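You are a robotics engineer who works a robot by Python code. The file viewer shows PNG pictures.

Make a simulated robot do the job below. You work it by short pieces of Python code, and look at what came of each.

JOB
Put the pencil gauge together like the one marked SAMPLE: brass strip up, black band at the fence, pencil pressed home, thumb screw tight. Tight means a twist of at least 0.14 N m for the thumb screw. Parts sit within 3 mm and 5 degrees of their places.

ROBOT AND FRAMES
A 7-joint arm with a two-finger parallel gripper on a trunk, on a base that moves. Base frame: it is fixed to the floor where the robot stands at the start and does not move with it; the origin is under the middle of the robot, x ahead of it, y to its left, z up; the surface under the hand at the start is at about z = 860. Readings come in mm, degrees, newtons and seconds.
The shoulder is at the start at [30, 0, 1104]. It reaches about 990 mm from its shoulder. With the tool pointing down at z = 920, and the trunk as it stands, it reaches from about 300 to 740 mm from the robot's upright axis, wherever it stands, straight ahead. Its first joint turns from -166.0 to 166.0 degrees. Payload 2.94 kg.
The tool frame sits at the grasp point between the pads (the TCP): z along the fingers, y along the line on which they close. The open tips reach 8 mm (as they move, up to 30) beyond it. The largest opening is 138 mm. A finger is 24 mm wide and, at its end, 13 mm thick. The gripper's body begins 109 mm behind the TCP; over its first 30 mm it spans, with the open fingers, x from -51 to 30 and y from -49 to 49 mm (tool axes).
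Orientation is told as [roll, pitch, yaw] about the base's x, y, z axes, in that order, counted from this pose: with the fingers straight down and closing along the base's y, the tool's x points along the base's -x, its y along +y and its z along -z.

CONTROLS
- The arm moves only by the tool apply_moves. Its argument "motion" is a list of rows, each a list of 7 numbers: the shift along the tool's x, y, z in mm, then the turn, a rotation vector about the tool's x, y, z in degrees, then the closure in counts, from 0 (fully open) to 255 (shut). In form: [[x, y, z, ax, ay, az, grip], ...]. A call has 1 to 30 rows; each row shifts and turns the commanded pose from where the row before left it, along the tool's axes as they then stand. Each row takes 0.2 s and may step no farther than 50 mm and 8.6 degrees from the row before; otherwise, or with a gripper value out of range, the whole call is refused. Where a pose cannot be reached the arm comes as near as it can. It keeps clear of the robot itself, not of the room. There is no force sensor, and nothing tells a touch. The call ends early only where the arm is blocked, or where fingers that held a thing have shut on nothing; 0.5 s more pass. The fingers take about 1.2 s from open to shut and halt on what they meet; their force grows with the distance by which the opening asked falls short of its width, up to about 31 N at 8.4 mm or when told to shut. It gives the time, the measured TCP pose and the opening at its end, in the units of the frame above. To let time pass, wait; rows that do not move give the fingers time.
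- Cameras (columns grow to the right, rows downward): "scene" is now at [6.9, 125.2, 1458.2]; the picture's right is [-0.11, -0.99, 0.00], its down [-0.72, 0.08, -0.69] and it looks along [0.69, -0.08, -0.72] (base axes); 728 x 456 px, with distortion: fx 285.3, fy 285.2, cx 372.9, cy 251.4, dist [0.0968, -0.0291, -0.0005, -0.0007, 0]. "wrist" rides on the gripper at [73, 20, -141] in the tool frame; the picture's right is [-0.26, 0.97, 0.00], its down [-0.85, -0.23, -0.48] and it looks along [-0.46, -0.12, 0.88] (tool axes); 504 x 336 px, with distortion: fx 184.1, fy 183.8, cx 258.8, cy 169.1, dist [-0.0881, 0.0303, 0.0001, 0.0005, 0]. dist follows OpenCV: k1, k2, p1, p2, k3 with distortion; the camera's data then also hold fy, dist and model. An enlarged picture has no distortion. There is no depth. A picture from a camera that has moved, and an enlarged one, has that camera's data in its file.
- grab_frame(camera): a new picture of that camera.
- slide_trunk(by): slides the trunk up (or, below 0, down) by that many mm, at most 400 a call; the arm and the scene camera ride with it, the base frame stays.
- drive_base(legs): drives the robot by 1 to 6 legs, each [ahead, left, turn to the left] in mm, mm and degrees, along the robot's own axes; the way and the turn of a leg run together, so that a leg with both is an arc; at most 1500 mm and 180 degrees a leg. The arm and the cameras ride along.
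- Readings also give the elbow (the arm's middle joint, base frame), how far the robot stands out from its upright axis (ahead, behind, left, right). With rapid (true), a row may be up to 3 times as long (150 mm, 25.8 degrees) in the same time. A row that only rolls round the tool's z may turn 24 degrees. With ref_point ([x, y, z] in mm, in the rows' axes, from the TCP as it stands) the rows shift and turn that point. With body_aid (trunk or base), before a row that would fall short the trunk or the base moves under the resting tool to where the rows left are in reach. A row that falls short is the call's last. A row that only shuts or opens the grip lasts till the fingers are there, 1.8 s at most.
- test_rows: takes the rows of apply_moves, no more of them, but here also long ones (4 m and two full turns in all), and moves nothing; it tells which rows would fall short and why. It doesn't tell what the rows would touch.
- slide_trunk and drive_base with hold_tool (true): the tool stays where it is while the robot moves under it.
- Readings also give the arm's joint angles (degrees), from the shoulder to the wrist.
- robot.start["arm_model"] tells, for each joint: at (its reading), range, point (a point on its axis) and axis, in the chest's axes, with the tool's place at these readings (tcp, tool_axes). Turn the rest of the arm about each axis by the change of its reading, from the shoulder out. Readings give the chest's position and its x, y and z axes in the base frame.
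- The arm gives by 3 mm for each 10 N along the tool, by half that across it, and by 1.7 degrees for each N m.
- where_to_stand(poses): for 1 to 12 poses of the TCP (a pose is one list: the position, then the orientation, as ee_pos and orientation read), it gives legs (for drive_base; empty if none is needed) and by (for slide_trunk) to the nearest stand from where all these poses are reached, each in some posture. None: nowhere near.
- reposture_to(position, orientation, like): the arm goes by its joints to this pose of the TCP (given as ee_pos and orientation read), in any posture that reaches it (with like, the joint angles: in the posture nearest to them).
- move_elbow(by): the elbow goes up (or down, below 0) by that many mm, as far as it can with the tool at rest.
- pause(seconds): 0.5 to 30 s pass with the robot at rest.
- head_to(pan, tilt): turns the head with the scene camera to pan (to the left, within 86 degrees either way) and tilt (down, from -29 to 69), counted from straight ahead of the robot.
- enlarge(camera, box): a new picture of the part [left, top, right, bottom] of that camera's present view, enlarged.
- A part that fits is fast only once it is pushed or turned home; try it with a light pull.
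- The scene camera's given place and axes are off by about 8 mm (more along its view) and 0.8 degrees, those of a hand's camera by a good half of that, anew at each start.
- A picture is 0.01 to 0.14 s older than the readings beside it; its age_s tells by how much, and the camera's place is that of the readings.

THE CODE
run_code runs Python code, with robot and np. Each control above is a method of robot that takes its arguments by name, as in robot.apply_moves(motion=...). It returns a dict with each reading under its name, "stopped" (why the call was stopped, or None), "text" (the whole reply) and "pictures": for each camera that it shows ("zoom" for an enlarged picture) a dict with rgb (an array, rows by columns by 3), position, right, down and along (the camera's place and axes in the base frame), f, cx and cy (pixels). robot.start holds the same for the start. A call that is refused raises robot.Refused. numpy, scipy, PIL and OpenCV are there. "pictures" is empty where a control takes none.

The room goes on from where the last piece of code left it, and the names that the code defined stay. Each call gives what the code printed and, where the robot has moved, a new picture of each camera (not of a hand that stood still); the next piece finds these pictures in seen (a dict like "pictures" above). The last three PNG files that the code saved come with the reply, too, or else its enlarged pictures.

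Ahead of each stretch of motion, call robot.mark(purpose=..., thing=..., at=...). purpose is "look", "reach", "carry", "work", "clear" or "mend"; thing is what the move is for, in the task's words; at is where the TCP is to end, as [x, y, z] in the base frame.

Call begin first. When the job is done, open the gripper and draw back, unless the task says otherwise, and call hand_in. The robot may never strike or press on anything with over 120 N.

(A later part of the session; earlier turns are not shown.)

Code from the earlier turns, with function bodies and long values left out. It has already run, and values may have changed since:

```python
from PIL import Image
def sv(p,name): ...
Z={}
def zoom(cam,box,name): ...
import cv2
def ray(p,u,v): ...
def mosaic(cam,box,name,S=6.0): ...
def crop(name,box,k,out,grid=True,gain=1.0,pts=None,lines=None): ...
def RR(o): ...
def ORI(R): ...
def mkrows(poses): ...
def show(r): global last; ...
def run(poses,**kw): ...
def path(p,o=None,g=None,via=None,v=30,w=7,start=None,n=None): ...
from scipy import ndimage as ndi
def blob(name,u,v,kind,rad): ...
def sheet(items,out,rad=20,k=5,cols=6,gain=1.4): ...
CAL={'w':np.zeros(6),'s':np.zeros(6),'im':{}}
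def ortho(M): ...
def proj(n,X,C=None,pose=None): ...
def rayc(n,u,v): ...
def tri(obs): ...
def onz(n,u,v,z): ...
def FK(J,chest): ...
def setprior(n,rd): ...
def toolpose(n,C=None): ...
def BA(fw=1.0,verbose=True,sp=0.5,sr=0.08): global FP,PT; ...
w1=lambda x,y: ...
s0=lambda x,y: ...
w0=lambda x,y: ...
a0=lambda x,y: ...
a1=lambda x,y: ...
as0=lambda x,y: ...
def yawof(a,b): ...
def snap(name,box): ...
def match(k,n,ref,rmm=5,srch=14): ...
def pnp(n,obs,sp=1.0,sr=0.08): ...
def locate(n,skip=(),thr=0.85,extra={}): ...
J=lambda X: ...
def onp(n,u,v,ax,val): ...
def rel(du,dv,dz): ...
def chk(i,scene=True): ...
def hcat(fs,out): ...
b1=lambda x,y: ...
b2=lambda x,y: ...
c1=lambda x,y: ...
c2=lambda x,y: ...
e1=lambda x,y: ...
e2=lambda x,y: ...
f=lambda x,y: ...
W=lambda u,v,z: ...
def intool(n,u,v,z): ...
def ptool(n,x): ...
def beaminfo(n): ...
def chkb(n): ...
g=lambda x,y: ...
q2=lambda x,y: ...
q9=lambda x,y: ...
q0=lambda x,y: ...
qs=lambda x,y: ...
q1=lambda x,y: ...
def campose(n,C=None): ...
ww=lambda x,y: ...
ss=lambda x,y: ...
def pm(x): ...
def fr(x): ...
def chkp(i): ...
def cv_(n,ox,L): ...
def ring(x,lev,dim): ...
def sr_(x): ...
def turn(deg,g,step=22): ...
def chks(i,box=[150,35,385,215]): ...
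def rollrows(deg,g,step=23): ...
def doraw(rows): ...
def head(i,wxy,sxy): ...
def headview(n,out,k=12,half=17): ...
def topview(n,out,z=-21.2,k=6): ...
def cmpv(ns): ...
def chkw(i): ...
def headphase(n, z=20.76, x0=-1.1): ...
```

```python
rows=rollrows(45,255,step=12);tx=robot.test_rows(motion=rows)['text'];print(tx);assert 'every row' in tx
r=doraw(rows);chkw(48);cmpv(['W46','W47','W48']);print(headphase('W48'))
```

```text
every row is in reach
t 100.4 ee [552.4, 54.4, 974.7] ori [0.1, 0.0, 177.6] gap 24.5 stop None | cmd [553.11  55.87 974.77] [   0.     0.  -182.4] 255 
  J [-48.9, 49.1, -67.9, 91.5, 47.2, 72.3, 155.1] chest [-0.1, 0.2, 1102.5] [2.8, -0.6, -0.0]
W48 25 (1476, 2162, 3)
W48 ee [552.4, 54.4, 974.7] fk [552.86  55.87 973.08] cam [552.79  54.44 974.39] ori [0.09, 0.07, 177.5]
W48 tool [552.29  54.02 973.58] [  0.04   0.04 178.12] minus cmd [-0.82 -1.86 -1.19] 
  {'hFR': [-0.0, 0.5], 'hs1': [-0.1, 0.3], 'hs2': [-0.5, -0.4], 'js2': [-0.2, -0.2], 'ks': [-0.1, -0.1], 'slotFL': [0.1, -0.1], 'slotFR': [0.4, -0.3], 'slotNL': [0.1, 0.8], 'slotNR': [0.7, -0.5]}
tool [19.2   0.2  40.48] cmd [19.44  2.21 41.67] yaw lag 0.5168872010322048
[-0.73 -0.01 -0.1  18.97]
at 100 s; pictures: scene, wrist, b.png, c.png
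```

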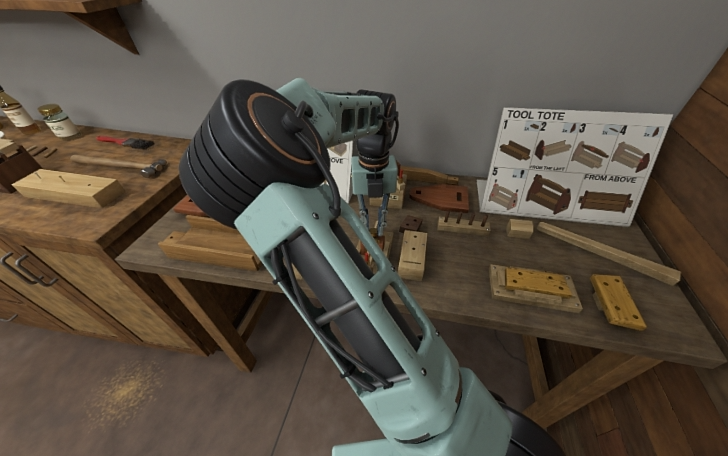

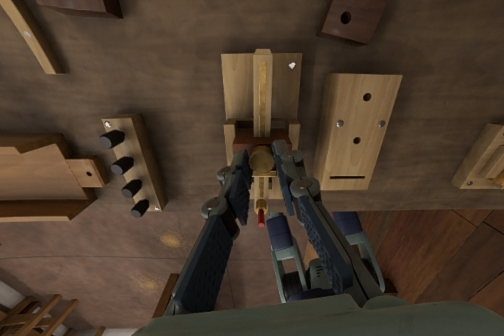

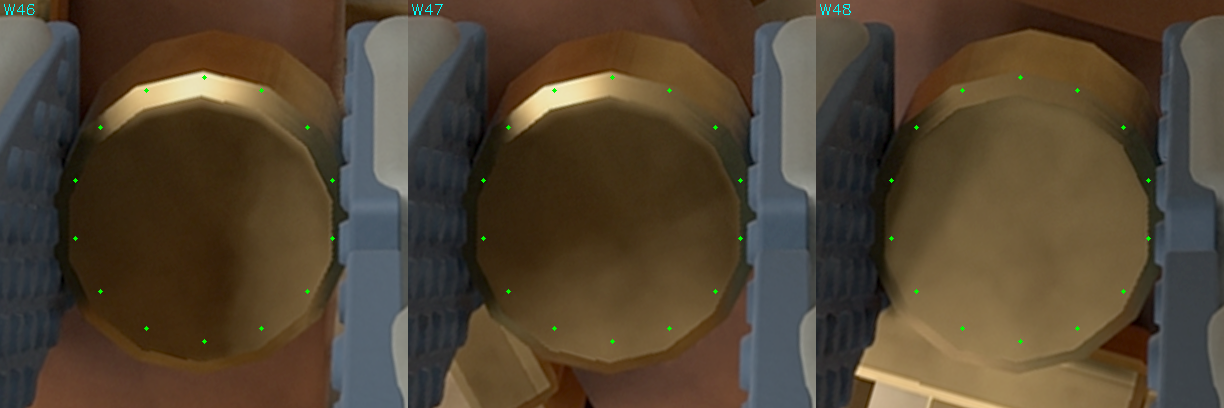

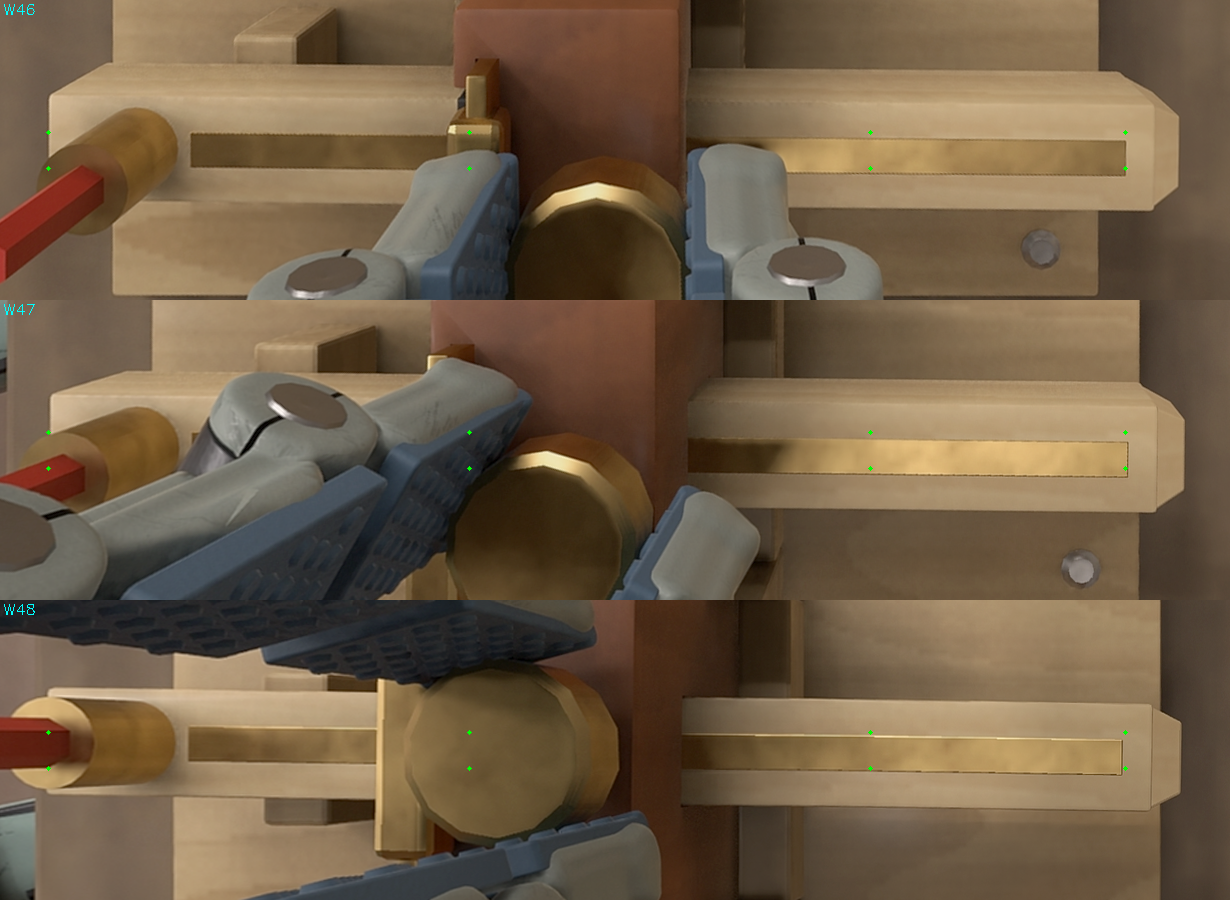

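```python
r=doraw([[0,0,0,0,0,0,186],[0,0,-1.0,0,0,-6,186]]+rollrows(-328.3,186));chks(49);cmpv(['W42','W48','W49']);print(headphase('W49'))
```

```text
t 104.6 ee [553.3, 53.2, 976.1] ori [-0.2, 0.0, 152.4] gap 37.5 stop None | cmd [553.11  55.87 975.77] [  0.    0.  151.9] 186 
  J [-2.6, 29.9, 4.5, 91.4, -2.5, 58.8, -144.5] chest [-0.2, 0.4, 1102.6] [2.8, -0.6, -0.0]
W49 16 (1144, 1528, 3)
W49 ee [553.3, 53.2, 976.1] fk [552.67  54.84 973.58] cam [553.61  53.12 974.88] ori [-0.17, -0.02, 152.31]
W49 tool [553.21  53.61 974.67] [ -0.12  -0.03 152.11] minus cmd [ 0.1  -2.26 -1.1 ] 
  {'hs1': [-0.4, 0.2], 'hs2': [0.1, -0.3], 'jFR': [0.5, 0.8], 'js1': [-1.1, -0.1], 'js2': [0.2, -0.4], 'slotFL': [-0.8, 0.1], 'slotFR': [0.6, -0.4], 'slotNL': [0.0, 0.3]}
tool [20.2   0.08 41.57] cmd [19.44  2.21 42.67] 
 rel hole [[  0.44   0.11  19.6 ]
 [  0.61   0.04 -21.1 ]]
S49 1 (453, 730, 3)
[-1.16  0.18  0.38 20.04]
at 105 s; pictures: scene, wrist, a.png, b.png, c.png
```

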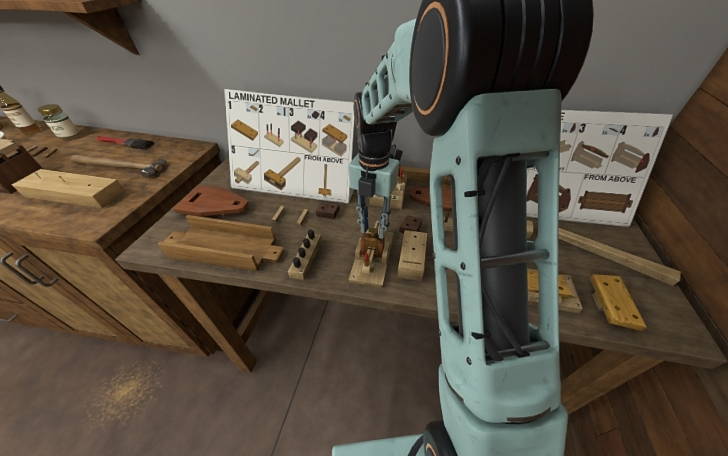

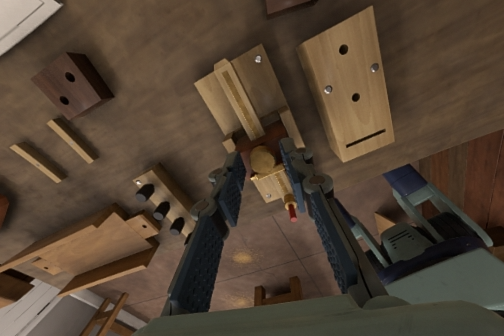

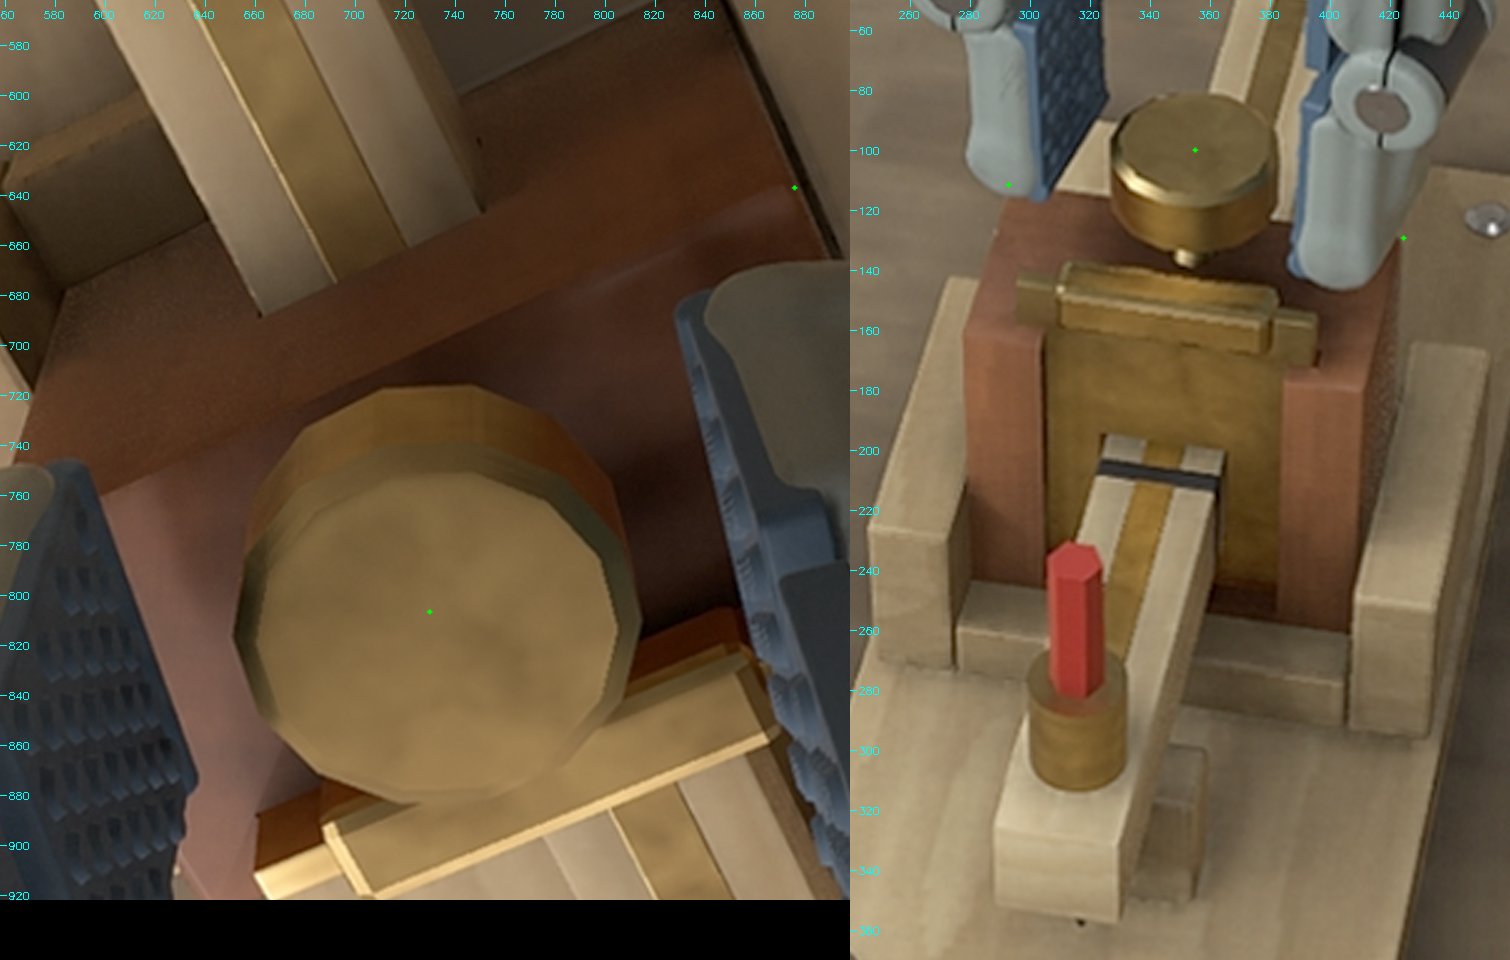

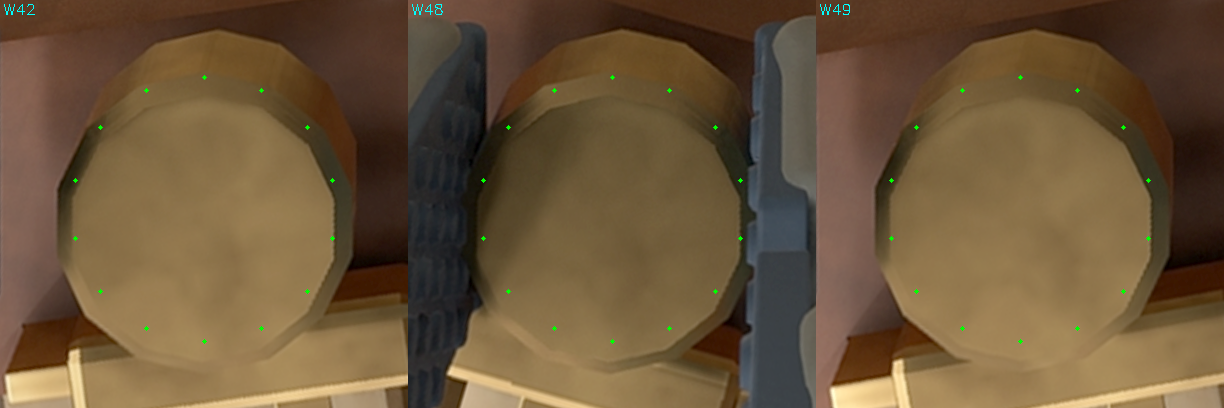

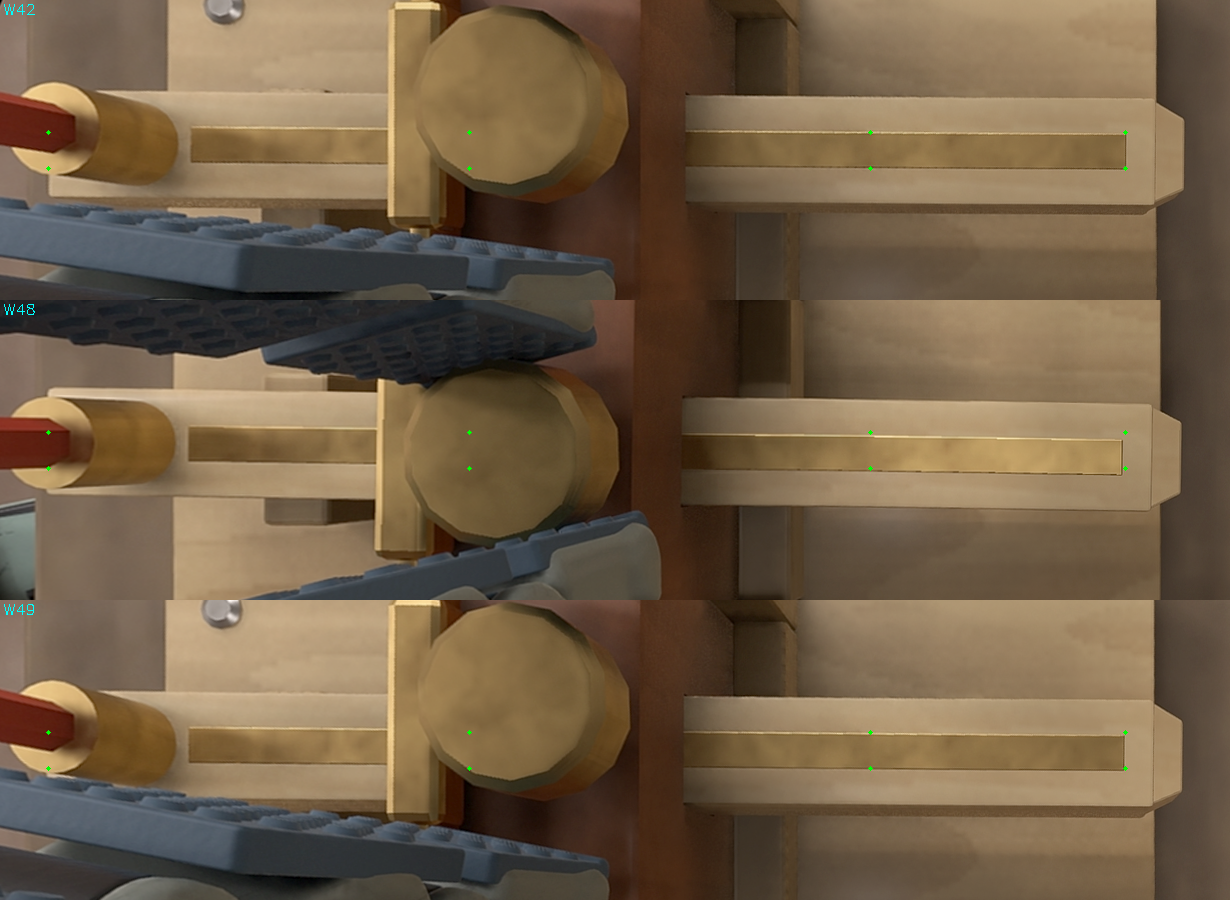

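```python
def shift(a,b,box):
    l,t,r_,b_=box;f_=lambda n:cv2.GaussianBlur(np.log(Z[n]['rgb'].astype(np.float32)+10),(0,0),.8)
    m=cv2.matchTemplate(f_(b)[t-12:b_+12,l-12:r_+12],f_(a)[t:b_,l:r_],cv2.TM_CCOEFF_NORMED);y,x=np.unravel_index(m.argmax(),m.shape);sub=lambda a,b,c:0.5*(a-c)/(a-2*b+c)
    return np.array([x-12+sub(*m[y,x-1:x+2]),y-12+sub(*m[y-1:y+2,x]),m.max()])
for a,b in (('S36','S38'),('S38','S42'),('S42','S49')):
    h=shift(a,b,(330,90,380,126));f0=shift(a,b,(290,145,410,190));print(a,b,h,f0,(h[1]-f0[1])/1.65)
def tex(n,z=20.5,x0=-1,k=14,half=12):
    g_=np.arange(-half*k,half*k)/k;Y,X=np.meshgrid(g_,-g_);P_=np.stack([X+x0,Y,np.full_like(X,z)],-1)
    uv=ptool(n,P_.reshape(-1,3)).reshape(*X.shape,2).astype(np.float32);im=np.log(cv2.remap(Z[n]['rgb'].astype(np.float32).sum(2),uv[...,0],uv[...,1],cv2.INTER_LINEAR)+5)
    m=(np.hypot(X,Y)<10).astype(np.float32);bl=lambda s:cv2.GaussianBlur(im*m,(0,0),s)/np.maximum(cv2.GaussianBlur(m,(0,0),s),1e-3)
    d=(bl(4)-bl(30))*m;return d
ns=['W36','W38','W42','W43','W44','W45','W46','W47','W48','W49'];TX={n:tex(n) for n in ns}
ims=[]
for n in ns:
    im=np.ascontiguousarray(np.clip(128+TX[n]/TX[n].std()*35,0,255).astype(np.uint8));cv2.putText(im,n,(3,14),0,.5,255,1);ims.append(im)
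Image.fromarray(np.vstack([np.hstack(ims[:5]),np.hstack(ims[5:])])).save('a.png')
def rotm(a,b):
    A,B_=TX[a].astype(np.float32),TX[b];c=A.shape[0]/2;sc=[(cv2.warpAffine(A,cv2.getRotationMatrix2D((c,c),float(t),1),A.shape)*B_).sum()/np.sqrt((A**2).sum()*(B_**2).sum()) for t in range(-180,180)]
    return np.argmax(sc)-180,round(max(sc),2)
for n in ns: print(n,rotm('W42',n))
```

```text
S36 S38 [0.32 1.86 0.95] [0.24 0.41 0.98] 0.8801310893261072
S38 S42 [-0.03  3.62  0.84] [0.09 1.6  0.97] 1.2246734084505024
S42 S49 [ 0.34 -0.2   0.98] [-0.03 -1.3   0.96] 0.6633948557304614
W36 (np.int64(-76), np.float32(0.8))
W38 (np.int64(-51), np.float32(0.79))
W42 (np.int64(0), np.float32(1.0))
W43 (np.int64(0), np.float32(0.71))
W44 (np.int64(0), np.float32(0.73))
W45 (np.int64(0), np.float32(0.34))
W46 (np.int64(-2), np.float32(0.39))
W47 (np.int64(1), np.float32(0.46))
W48 (np.int64(0), np.float32(0.6))
W49 (np.int64(26), np.float32(0.92))
at 105 s; pictures: a.png
```

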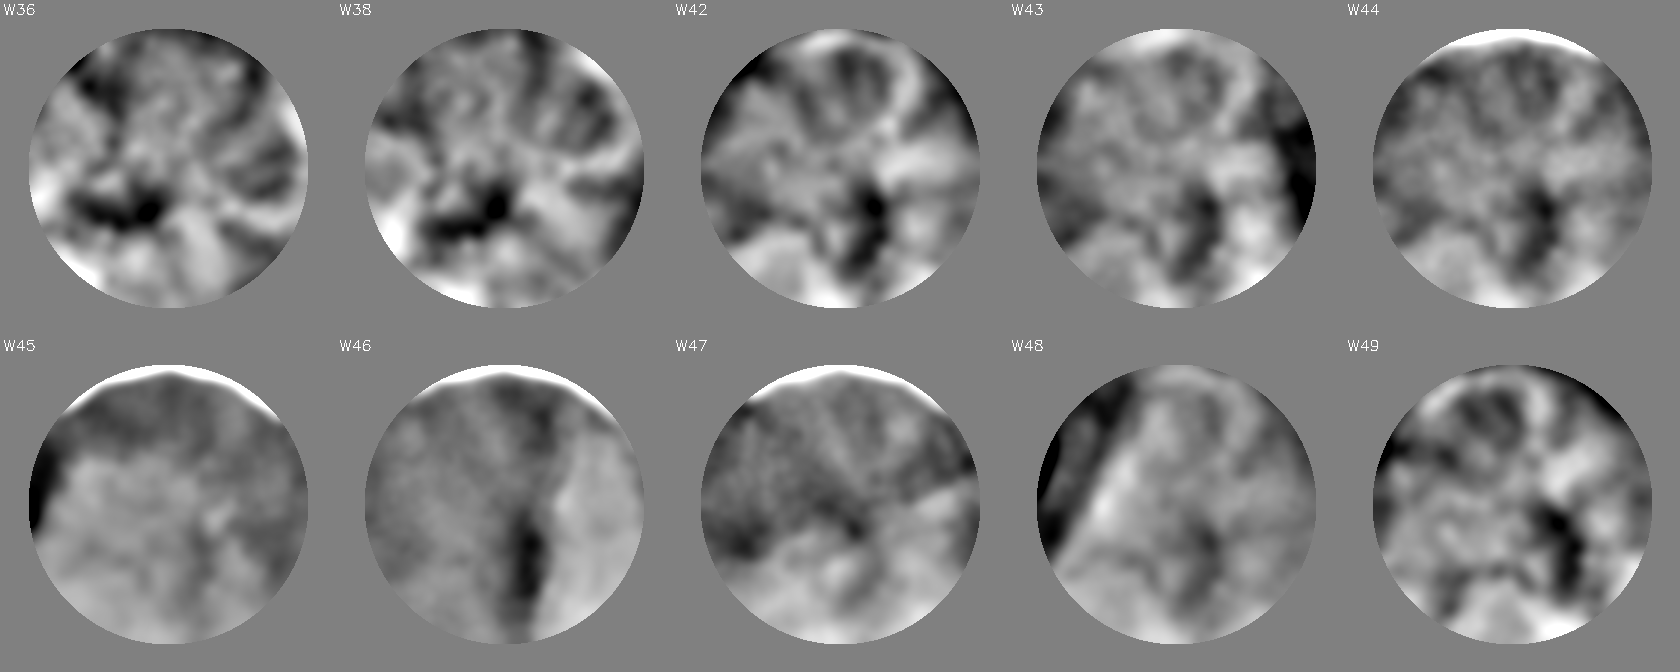

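```python
head(49,(436,630),(1194,149))
r=doraw([[0,0,0,0,0,0,255],[0,0,.5,0,0,5,255]]+rollrows(85,255,step=16));chkw(50);cmpv(['W48','W49','W50']);TX['W50']=tex('W50');print(headphase('W50'),rotm('W49','W50'))
```

```text
head [18.81  0.26 20.27] above fence 20.525187448734414 [0.01 0.01] in tool [-1.39  0.13 21.3 ]
t 107.3 ee [552.7, 54.6, 975.3] ori [0.0, 0.1, 61.8] gap 24.8 stop None | cmd [553.11  55.87 975.27] [ 0.   0.  61.9] 255 
  J [-16.8, 30.4, -14.6, 91.4, 8.3, 59.2, -62.0] chest [-0.2, 0.5, 1103.1] [2.8, -0.6, -0.0]
W50 25 (1476, 2162, 3)
W50 ee [552.7, 54.6, 975.3] fk [552.69  55.93 975.18] cam [552.16  54.7  976.06] ori [-0.1, 0.13, 61.83]
W50 tool [552.44  54.99 975.38] [-0.2  -0.07 61.91] minus cmd [-0.67 -0.89  0.11] 
  {'d1': [-0.0, 0.1], 'd2': [-0.2, 0.2], 'hFL': [-0.4, -0.1], 'hFR': [0.9, -0.3], 'hs1': [0.5, 0.7], 'jFR': [0.5, 0.2], 'js2': [0.3, 0.6], 'ks': [-0.0, -0.1], 'slotFL': [-0.1, -0.5], 'slotNL': [-0.9, -0.2], 'ss1': [-0.4, -0.1]}
tool [19.06  1.17 42.28] cmd [19.44  2.21 42.17] yaw lag 0.014589996702568442
[-1.36 -0.05 -0.66 20.39] (np.int64(0), np.float32(0.81))
at 107 s; pictures: scene, wrist, b.png, c.png
```

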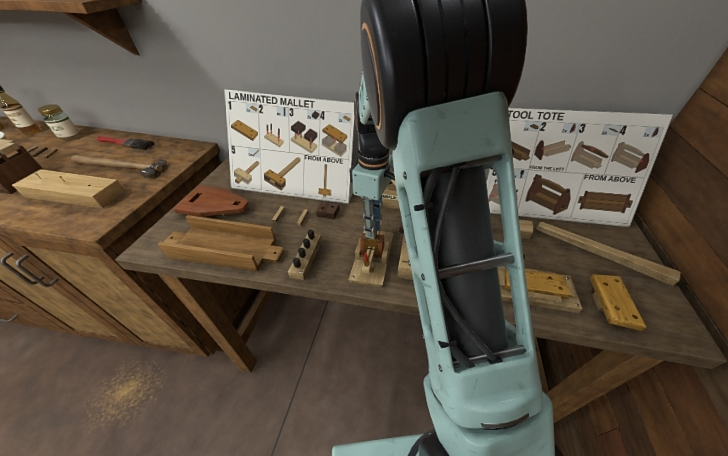

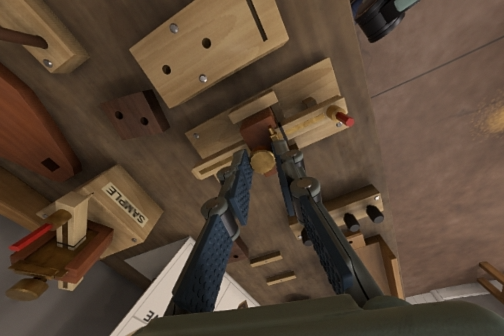

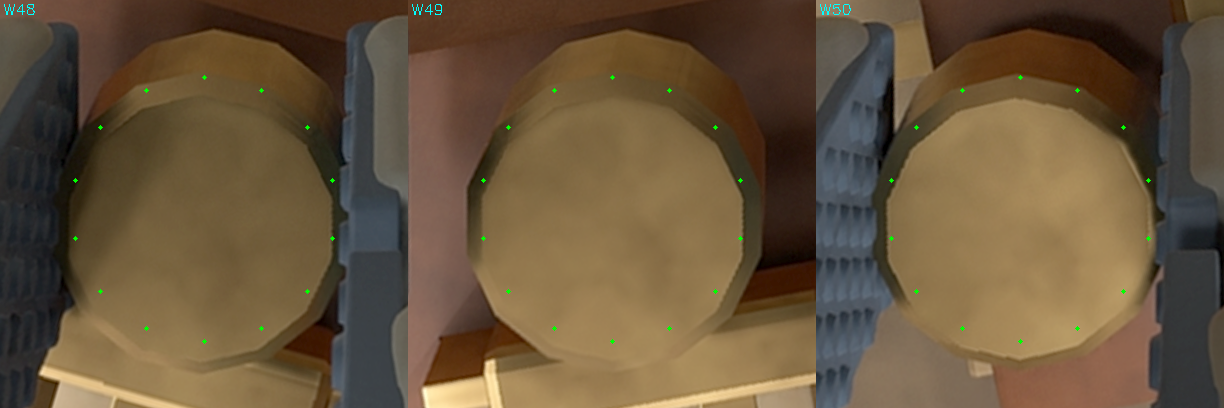

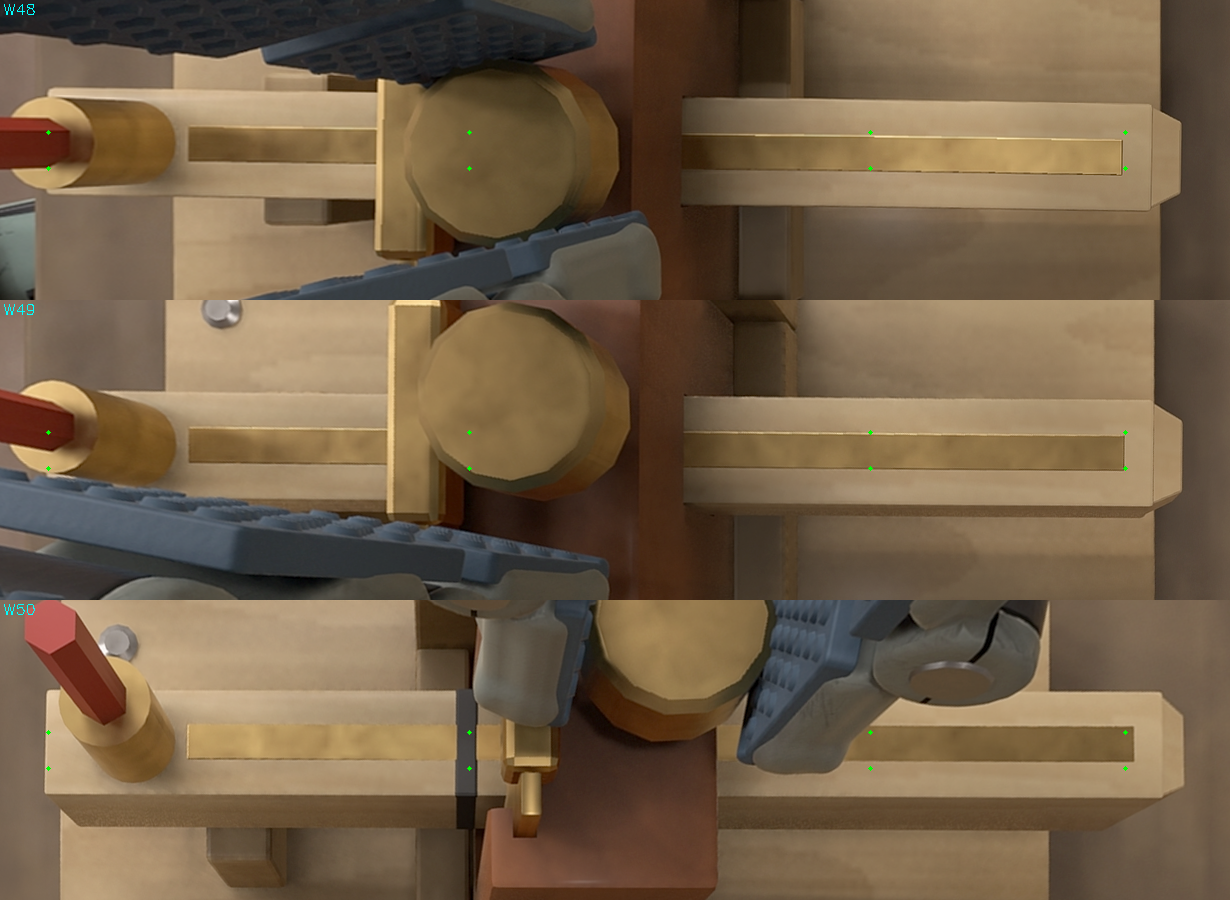

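```python
def step(i,deg,dz=0,stp=15):
    global r
    r=doraw(([[0,0,dz,0,0,5,255]]+rollrows(deg-5,255,step=stp)) if dz else rollrows(deg,255,step=stp));n='W%d'%i
    chkw(i);cmpv(['W%d'%(i-2),'W%d'%(i-1),n]);TX[n]=tex(n);print(headphase(n),rotm('W49',n))
step(51,60,1.3)
```

```text
t 108.8 ee [552.4, 54.3, 974.2] ori [-0.3, 0.2, 1.7] gap 24.8 stop None | cmd [553.11  55.87 973.97] [0.  0.  1.9] 255 
  J [-26.2, 32.7, -28.0, 91.2, 16.6, 60.6, -8.0] chest [-0.6, -0.0, 1104.3] [2.8, -0.6, -0.0]
W51 25 (1476, 2162, 3)
W51 ee [552.4, 54.3, 974.2] fk [552.    55.   974.25] cam [553.22  53.66 974.61] ori [-0.29, 0.23, 1.71]
W51 tool [552.68  54.3  974.39] [-0.3   0.17  2.27] minus cmd [-0.43 -1.57  0.42] 
  {'d2': [0.2, 0.2], 'e2': [-0.6, 0.7], 'hFR': [0.8, 0.3], 'hs1': [1.3, 0.2], 'hs2': [-0.2, -1.3], 'js1': [-0.6, -0.4], 'ps': [0.1, 0.2], 'slotFL': [-0.1, -1.1], 'slotFR': [-0.2, -0.0], 'slotNL': [0.1, 0.7]}
tool [19.49  0.59 41.29] cmd [19.44  2.21 40.87] yaw lag 0.37159937736026905
[-1.25 -0.09 24.66 20.39] (np.int64(0), np.float32(0.85))
at 109 s; pictures: scene, wrist, b.png, c.png
```

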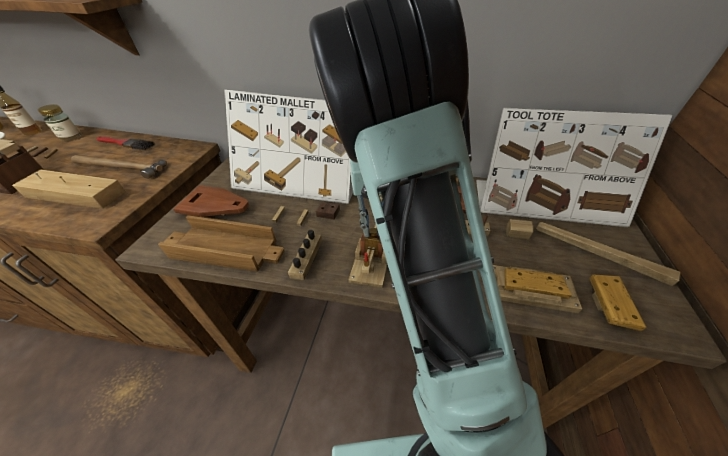

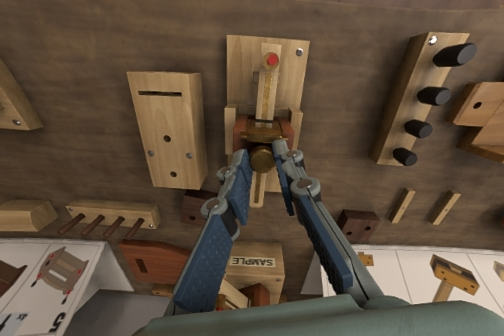

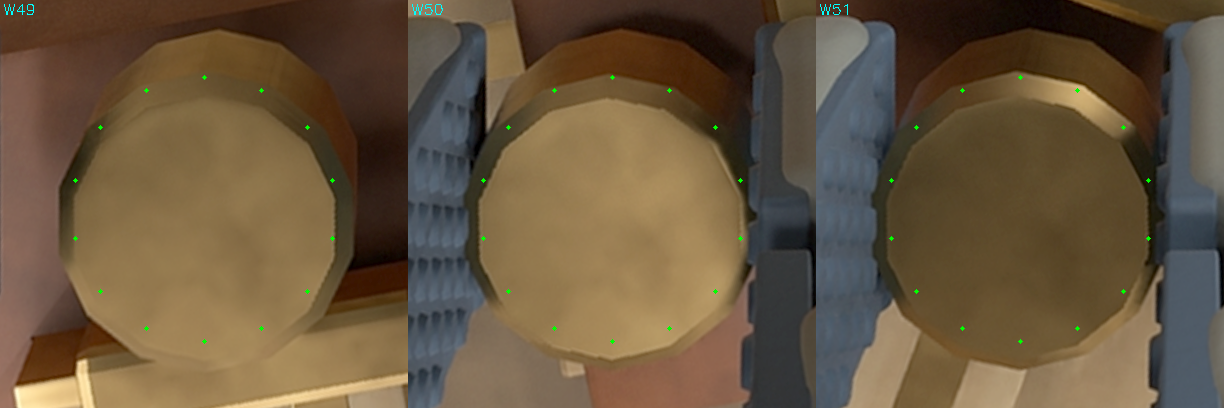

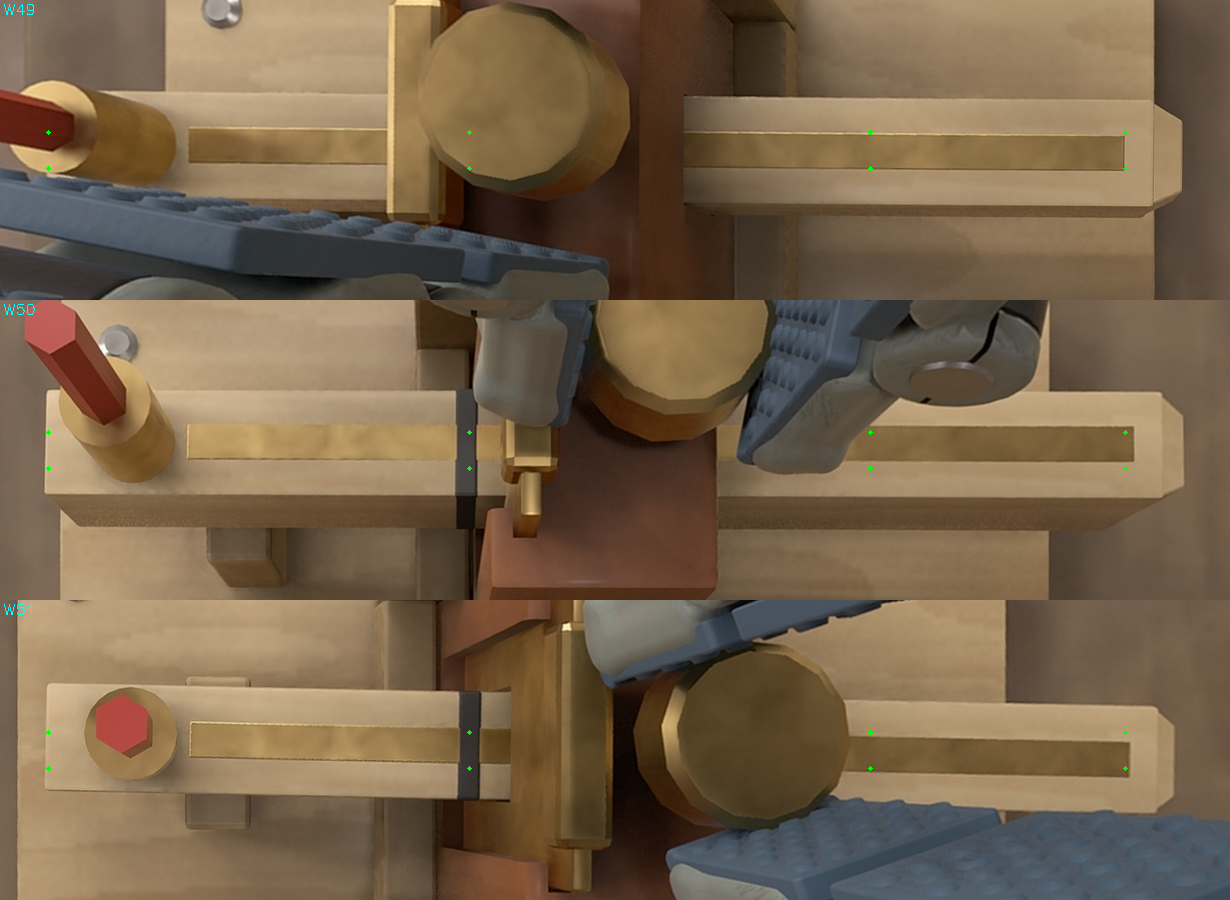

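```python
step(52,32,0,9)
```

```text
t 110.1 ee [552.4, 54.6, 973.9] ori [-0.4, 0.2, -30.1] gap 24.8 stop None | cmd [553.11  55.87 973.97] [  0.    0.  -30.1] 255 
  J [-31.2, 34.4, -35.5, 91.1, 21.6, 61.9, 20.2] chest [-0.8, -0.1, 1103.1] [2.8, -0.6, -0.0]
W52 25 (1476, 2162, 3)
W52 ee [552.4, 54.6, 973.9] fk [551.69  55.04 973.79] cam [552.35  54.21 974.96] ori [-0.38, 0.22, -30.14]
W52 tool [552.81  54.26 974.13] [ -0.4    0.18 -29.7 ] minus cmd [-0.3  -1.62  0.15] 
  {'d1': [-0.2, 0.9], 'd2': [0.6, 0.6], 'e2': [-0.1, 0.4], 'hs1': [1.3, -0.5], 'hs2': [-0.5, -0.5], 'jFR': [-0.1, -0.5], 'js1': [-0.7, -0.0], 'js2': [0.1, -0.7], 'slotFL': [-0.0, -1.0], 'slotFR': [0.4, 0.6], 'slotNL': [0.7, 0.4], 'slotNR': [-1.3, 0.3]}
tool [19.62  0.58 41.03] cmd [19.44  2.21 40.87] yaw lag 0.3962598870319596
[-1.14 -0.07 -1.29 20.19] (np.int64(1), np.float32(0.64))
at 110 s; pictures: scene, wrist, b.png, c.png
```

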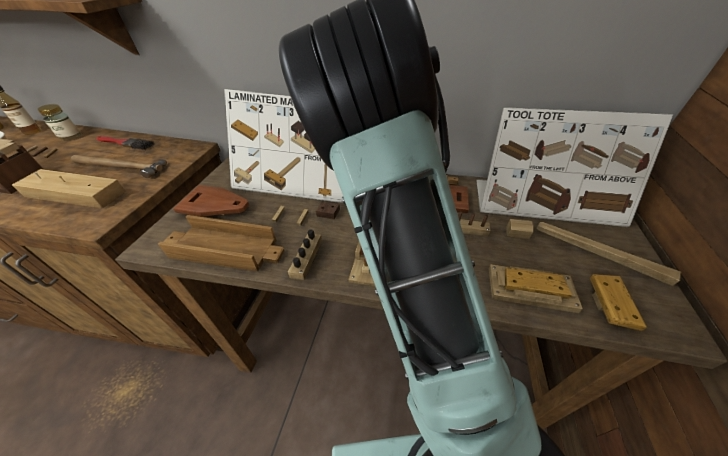

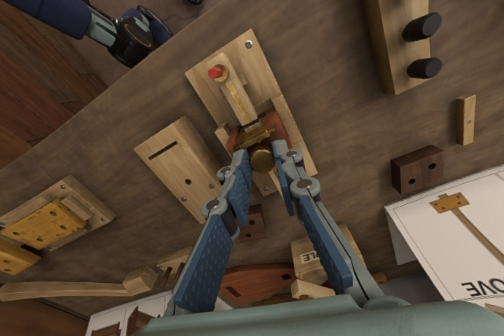

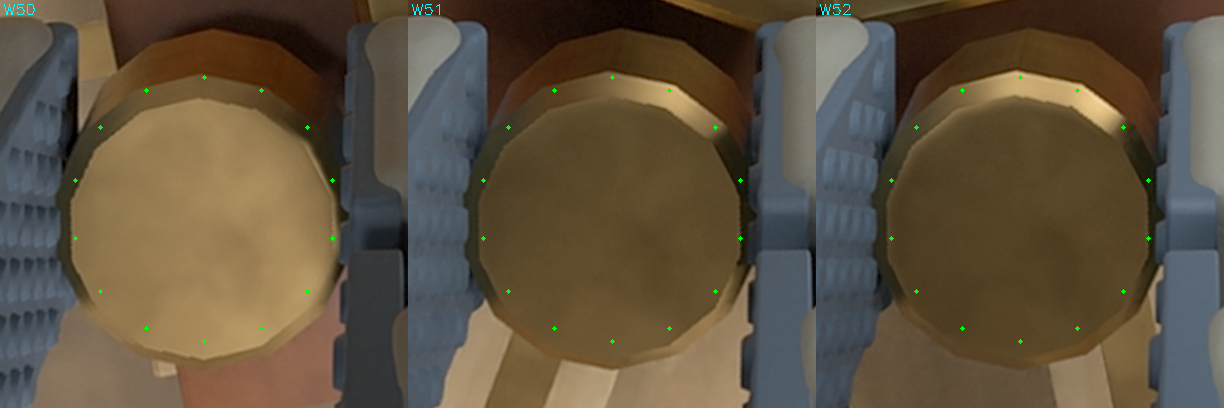

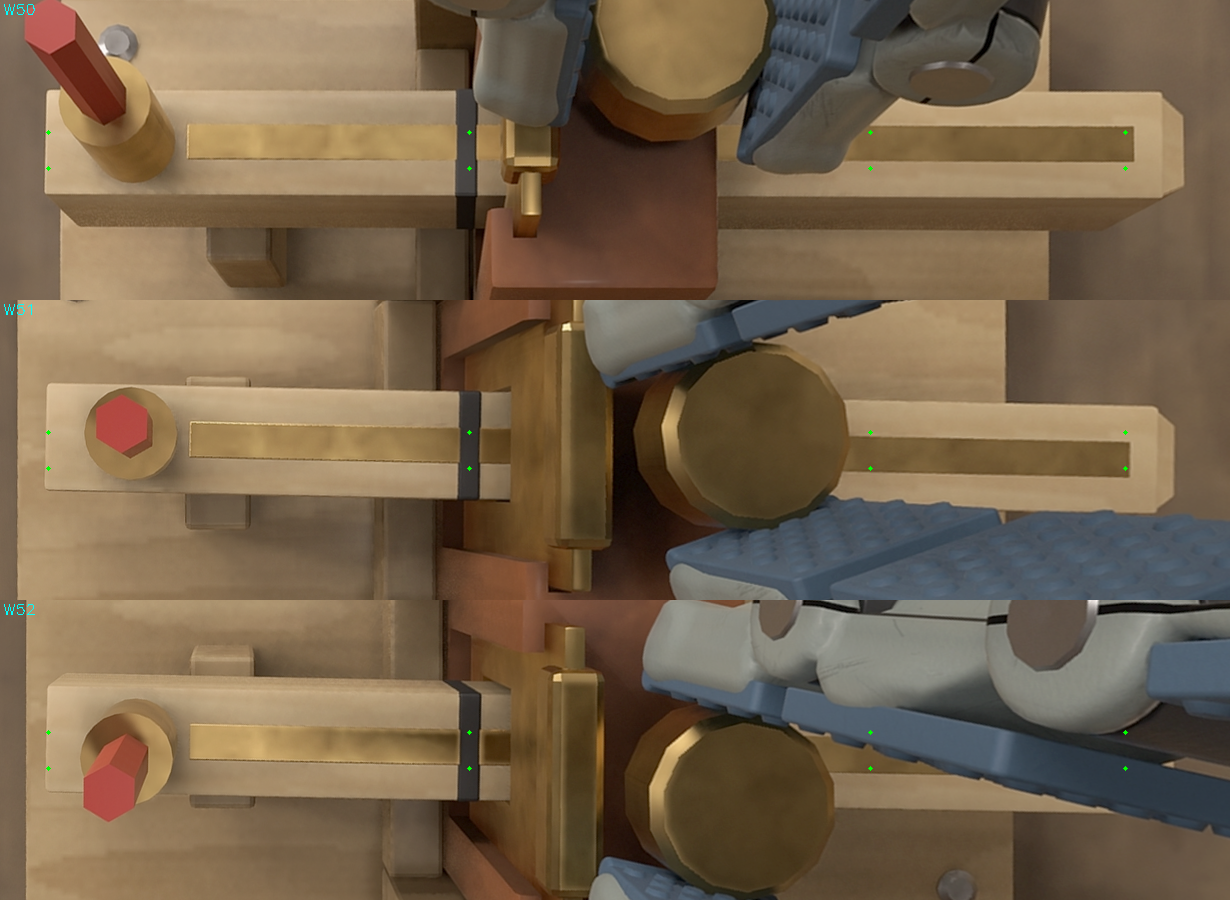

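```python
step(53,40,0,11)
```

```text
t 111.4 ee [553.2, 55.7, 974.1] ori [-0.2, 0.2, -70.2] gap 24.8 stop None | cmd [553.11  55.87 973.97] [  0.    0.  -70.1] 255 
  J [-36.9, 37.3, -44.7, 91.1, 28.4, 63.9, 55.4] chest [-0.7, -0.2, 1103.0] [2.8, -0.6, -0.0]
W53 25 (1476, 2162, 3)
W53 ee [553.2, 55.7, 974.1] fk [551.8   55.21 973.45] cam [552.1   55.44 974.56] ori [-0.26, 0.18, -70.24]
W53 tool [552.94  54.7  973.78] [ -0.3    0.11 -69.72] minus cmd [-0.17 -1.18 -0.19] 
  {'hFR': [1.4, -0.2], 'hs1': [0.0, -1.1], 'js1': [-0.2, 0.3], 'ps': [-0.3, 0.5], 'slotFL': [-0.9, -0.8], 'slotFR': [0.4, 0.3], 'slotNL': [1.0, 0.1], 'slotNR': [-0.6, 0.3]}
tool [19.62  1.04 40.68] cmd [19.44  2.21 40.87] yaw lag 0.3806597282357984
[-0.93 -0.04 -1.61 19.98] (np.int64(2), np.float32(0.39))
at 111 s; pictures: scene, wrist, b.png, c.png
```

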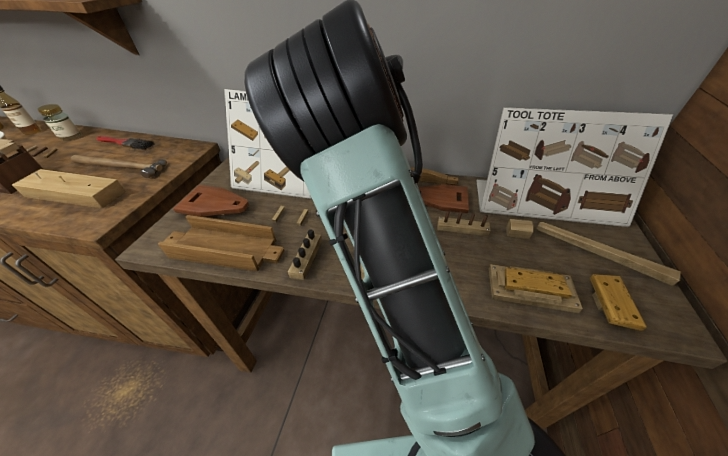

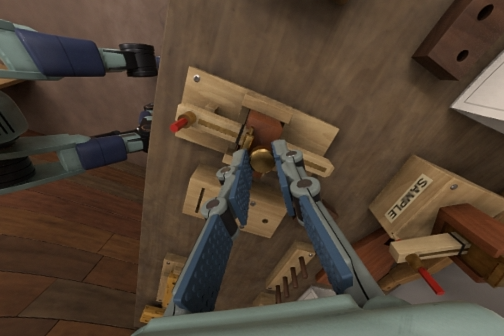

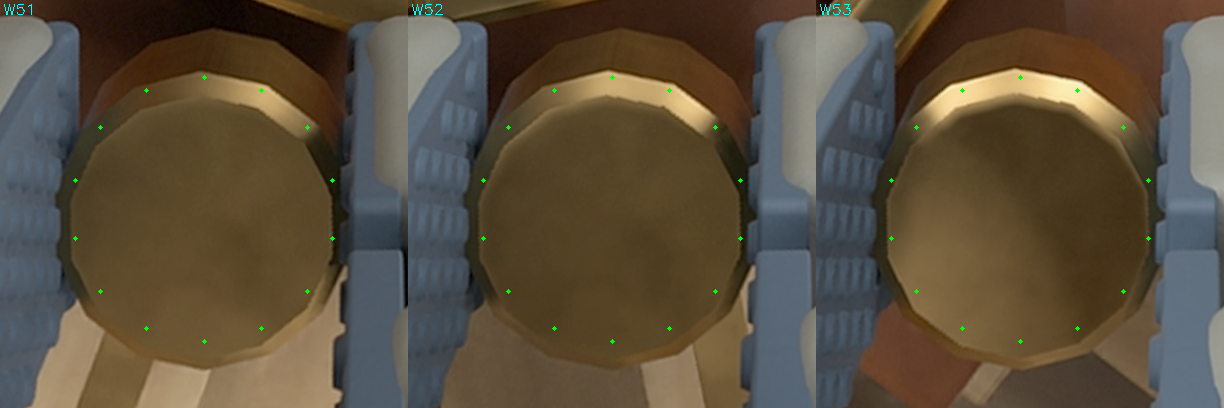

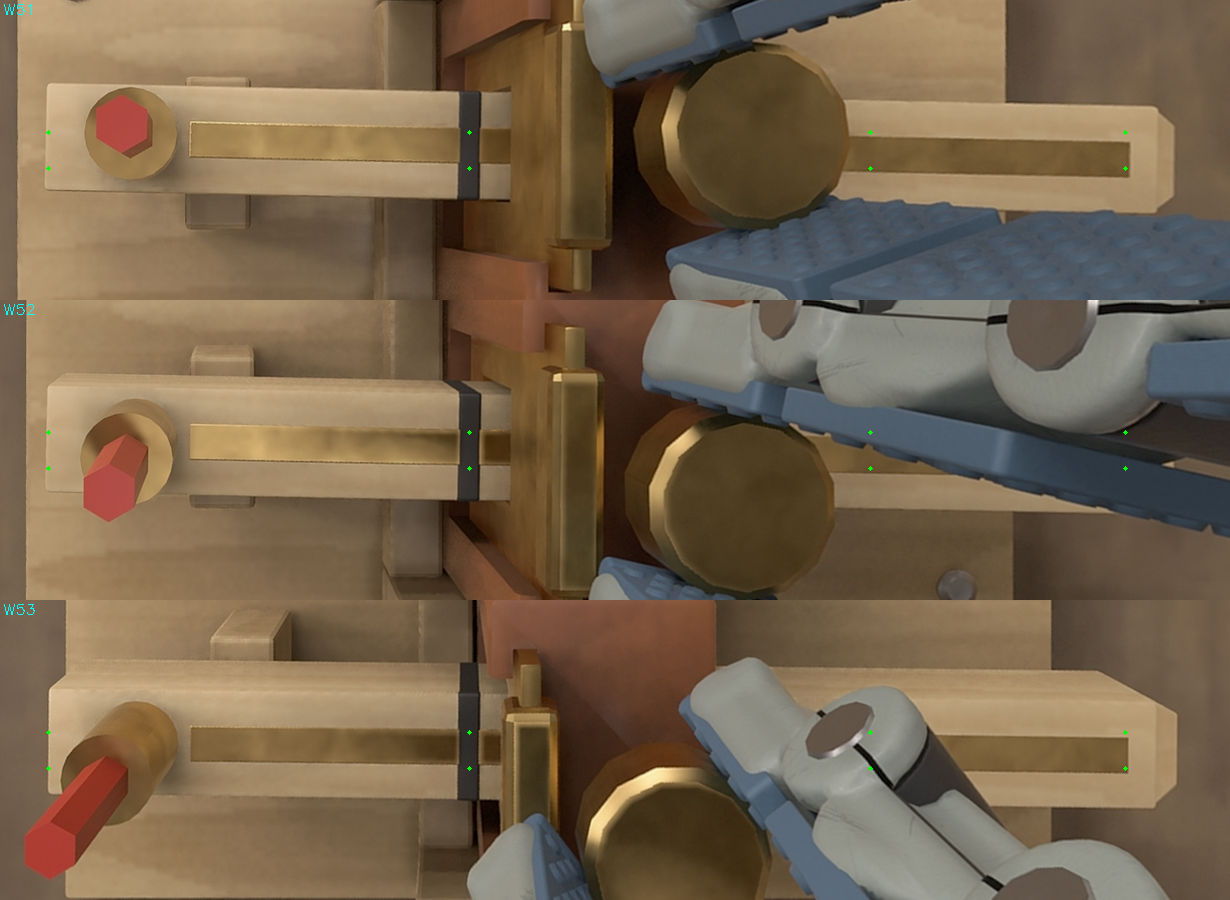

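```python
snap('W53s',[350,190,500,330]);CAL['im']['W53s']=CAL['im']['W53']
step(54,58,0,13)
```

```text
W53s 6 (904, 979, 3)
W53s ee [553.2, 55.7, 974.1] fk [551.8   55.21 973.45] cam [552.1   55.44 974.56] ori [-0.26, 0.18, -70.24]
t 113.0 ee [553.1, 54.5, 975.2] ori [-0.1, 0.1, -128.2] gap 24.4 stop None | cmd [553.11  55.87 973.97] [   0.     0.  -128.1] 255 
  J [-44.0, 42.7, -57.2, 91.6, 38.3, 67.3, 106.4] chest [0.4, 0.6, 1104.2] [2.8, -0.6, -0.0]
W54 25 (1476, 2162, 3)
W54 ee [553.1, 54.5, 975.2] fk [552.66  55.92 973.23] cam [551.56  53.54 974.23] ori [-0.11, 0.09, -128.2]
W54 tool [552.54  53.85 973.72] [  -0.12    0.08 -128.32] minus cmd [-0.57 -2.02 -0.26] 
  {'d1': [0.3, -0.1], 'd2': [-0.7, 1.0], 'hFR': [-0.1, 0.6], 'hs2': [-0.7, -0.2], 'jFR': [1.3, -1.4], 'js1': [0.3, 0.3], 'js2': [-0.4, -0.2], 'ks': [-0.1, -0.1], 'slotFL': [-0.3, -0.7], 'slotFR': [1.4, -0.1], 'slotNL': [-0.3, -0.1], 'slotNR': [1.0, 1.0]}
tool [19.49  0.11 40.62] cmd [19.44  2.21 40.87] yaw lag -0.22116866512280353
[-0.85  0.01 -2.53 19.84] (np.int64(0), np.float32(0.46))
at 113 s; pictures: scene, wrist, b.png, c.png
```

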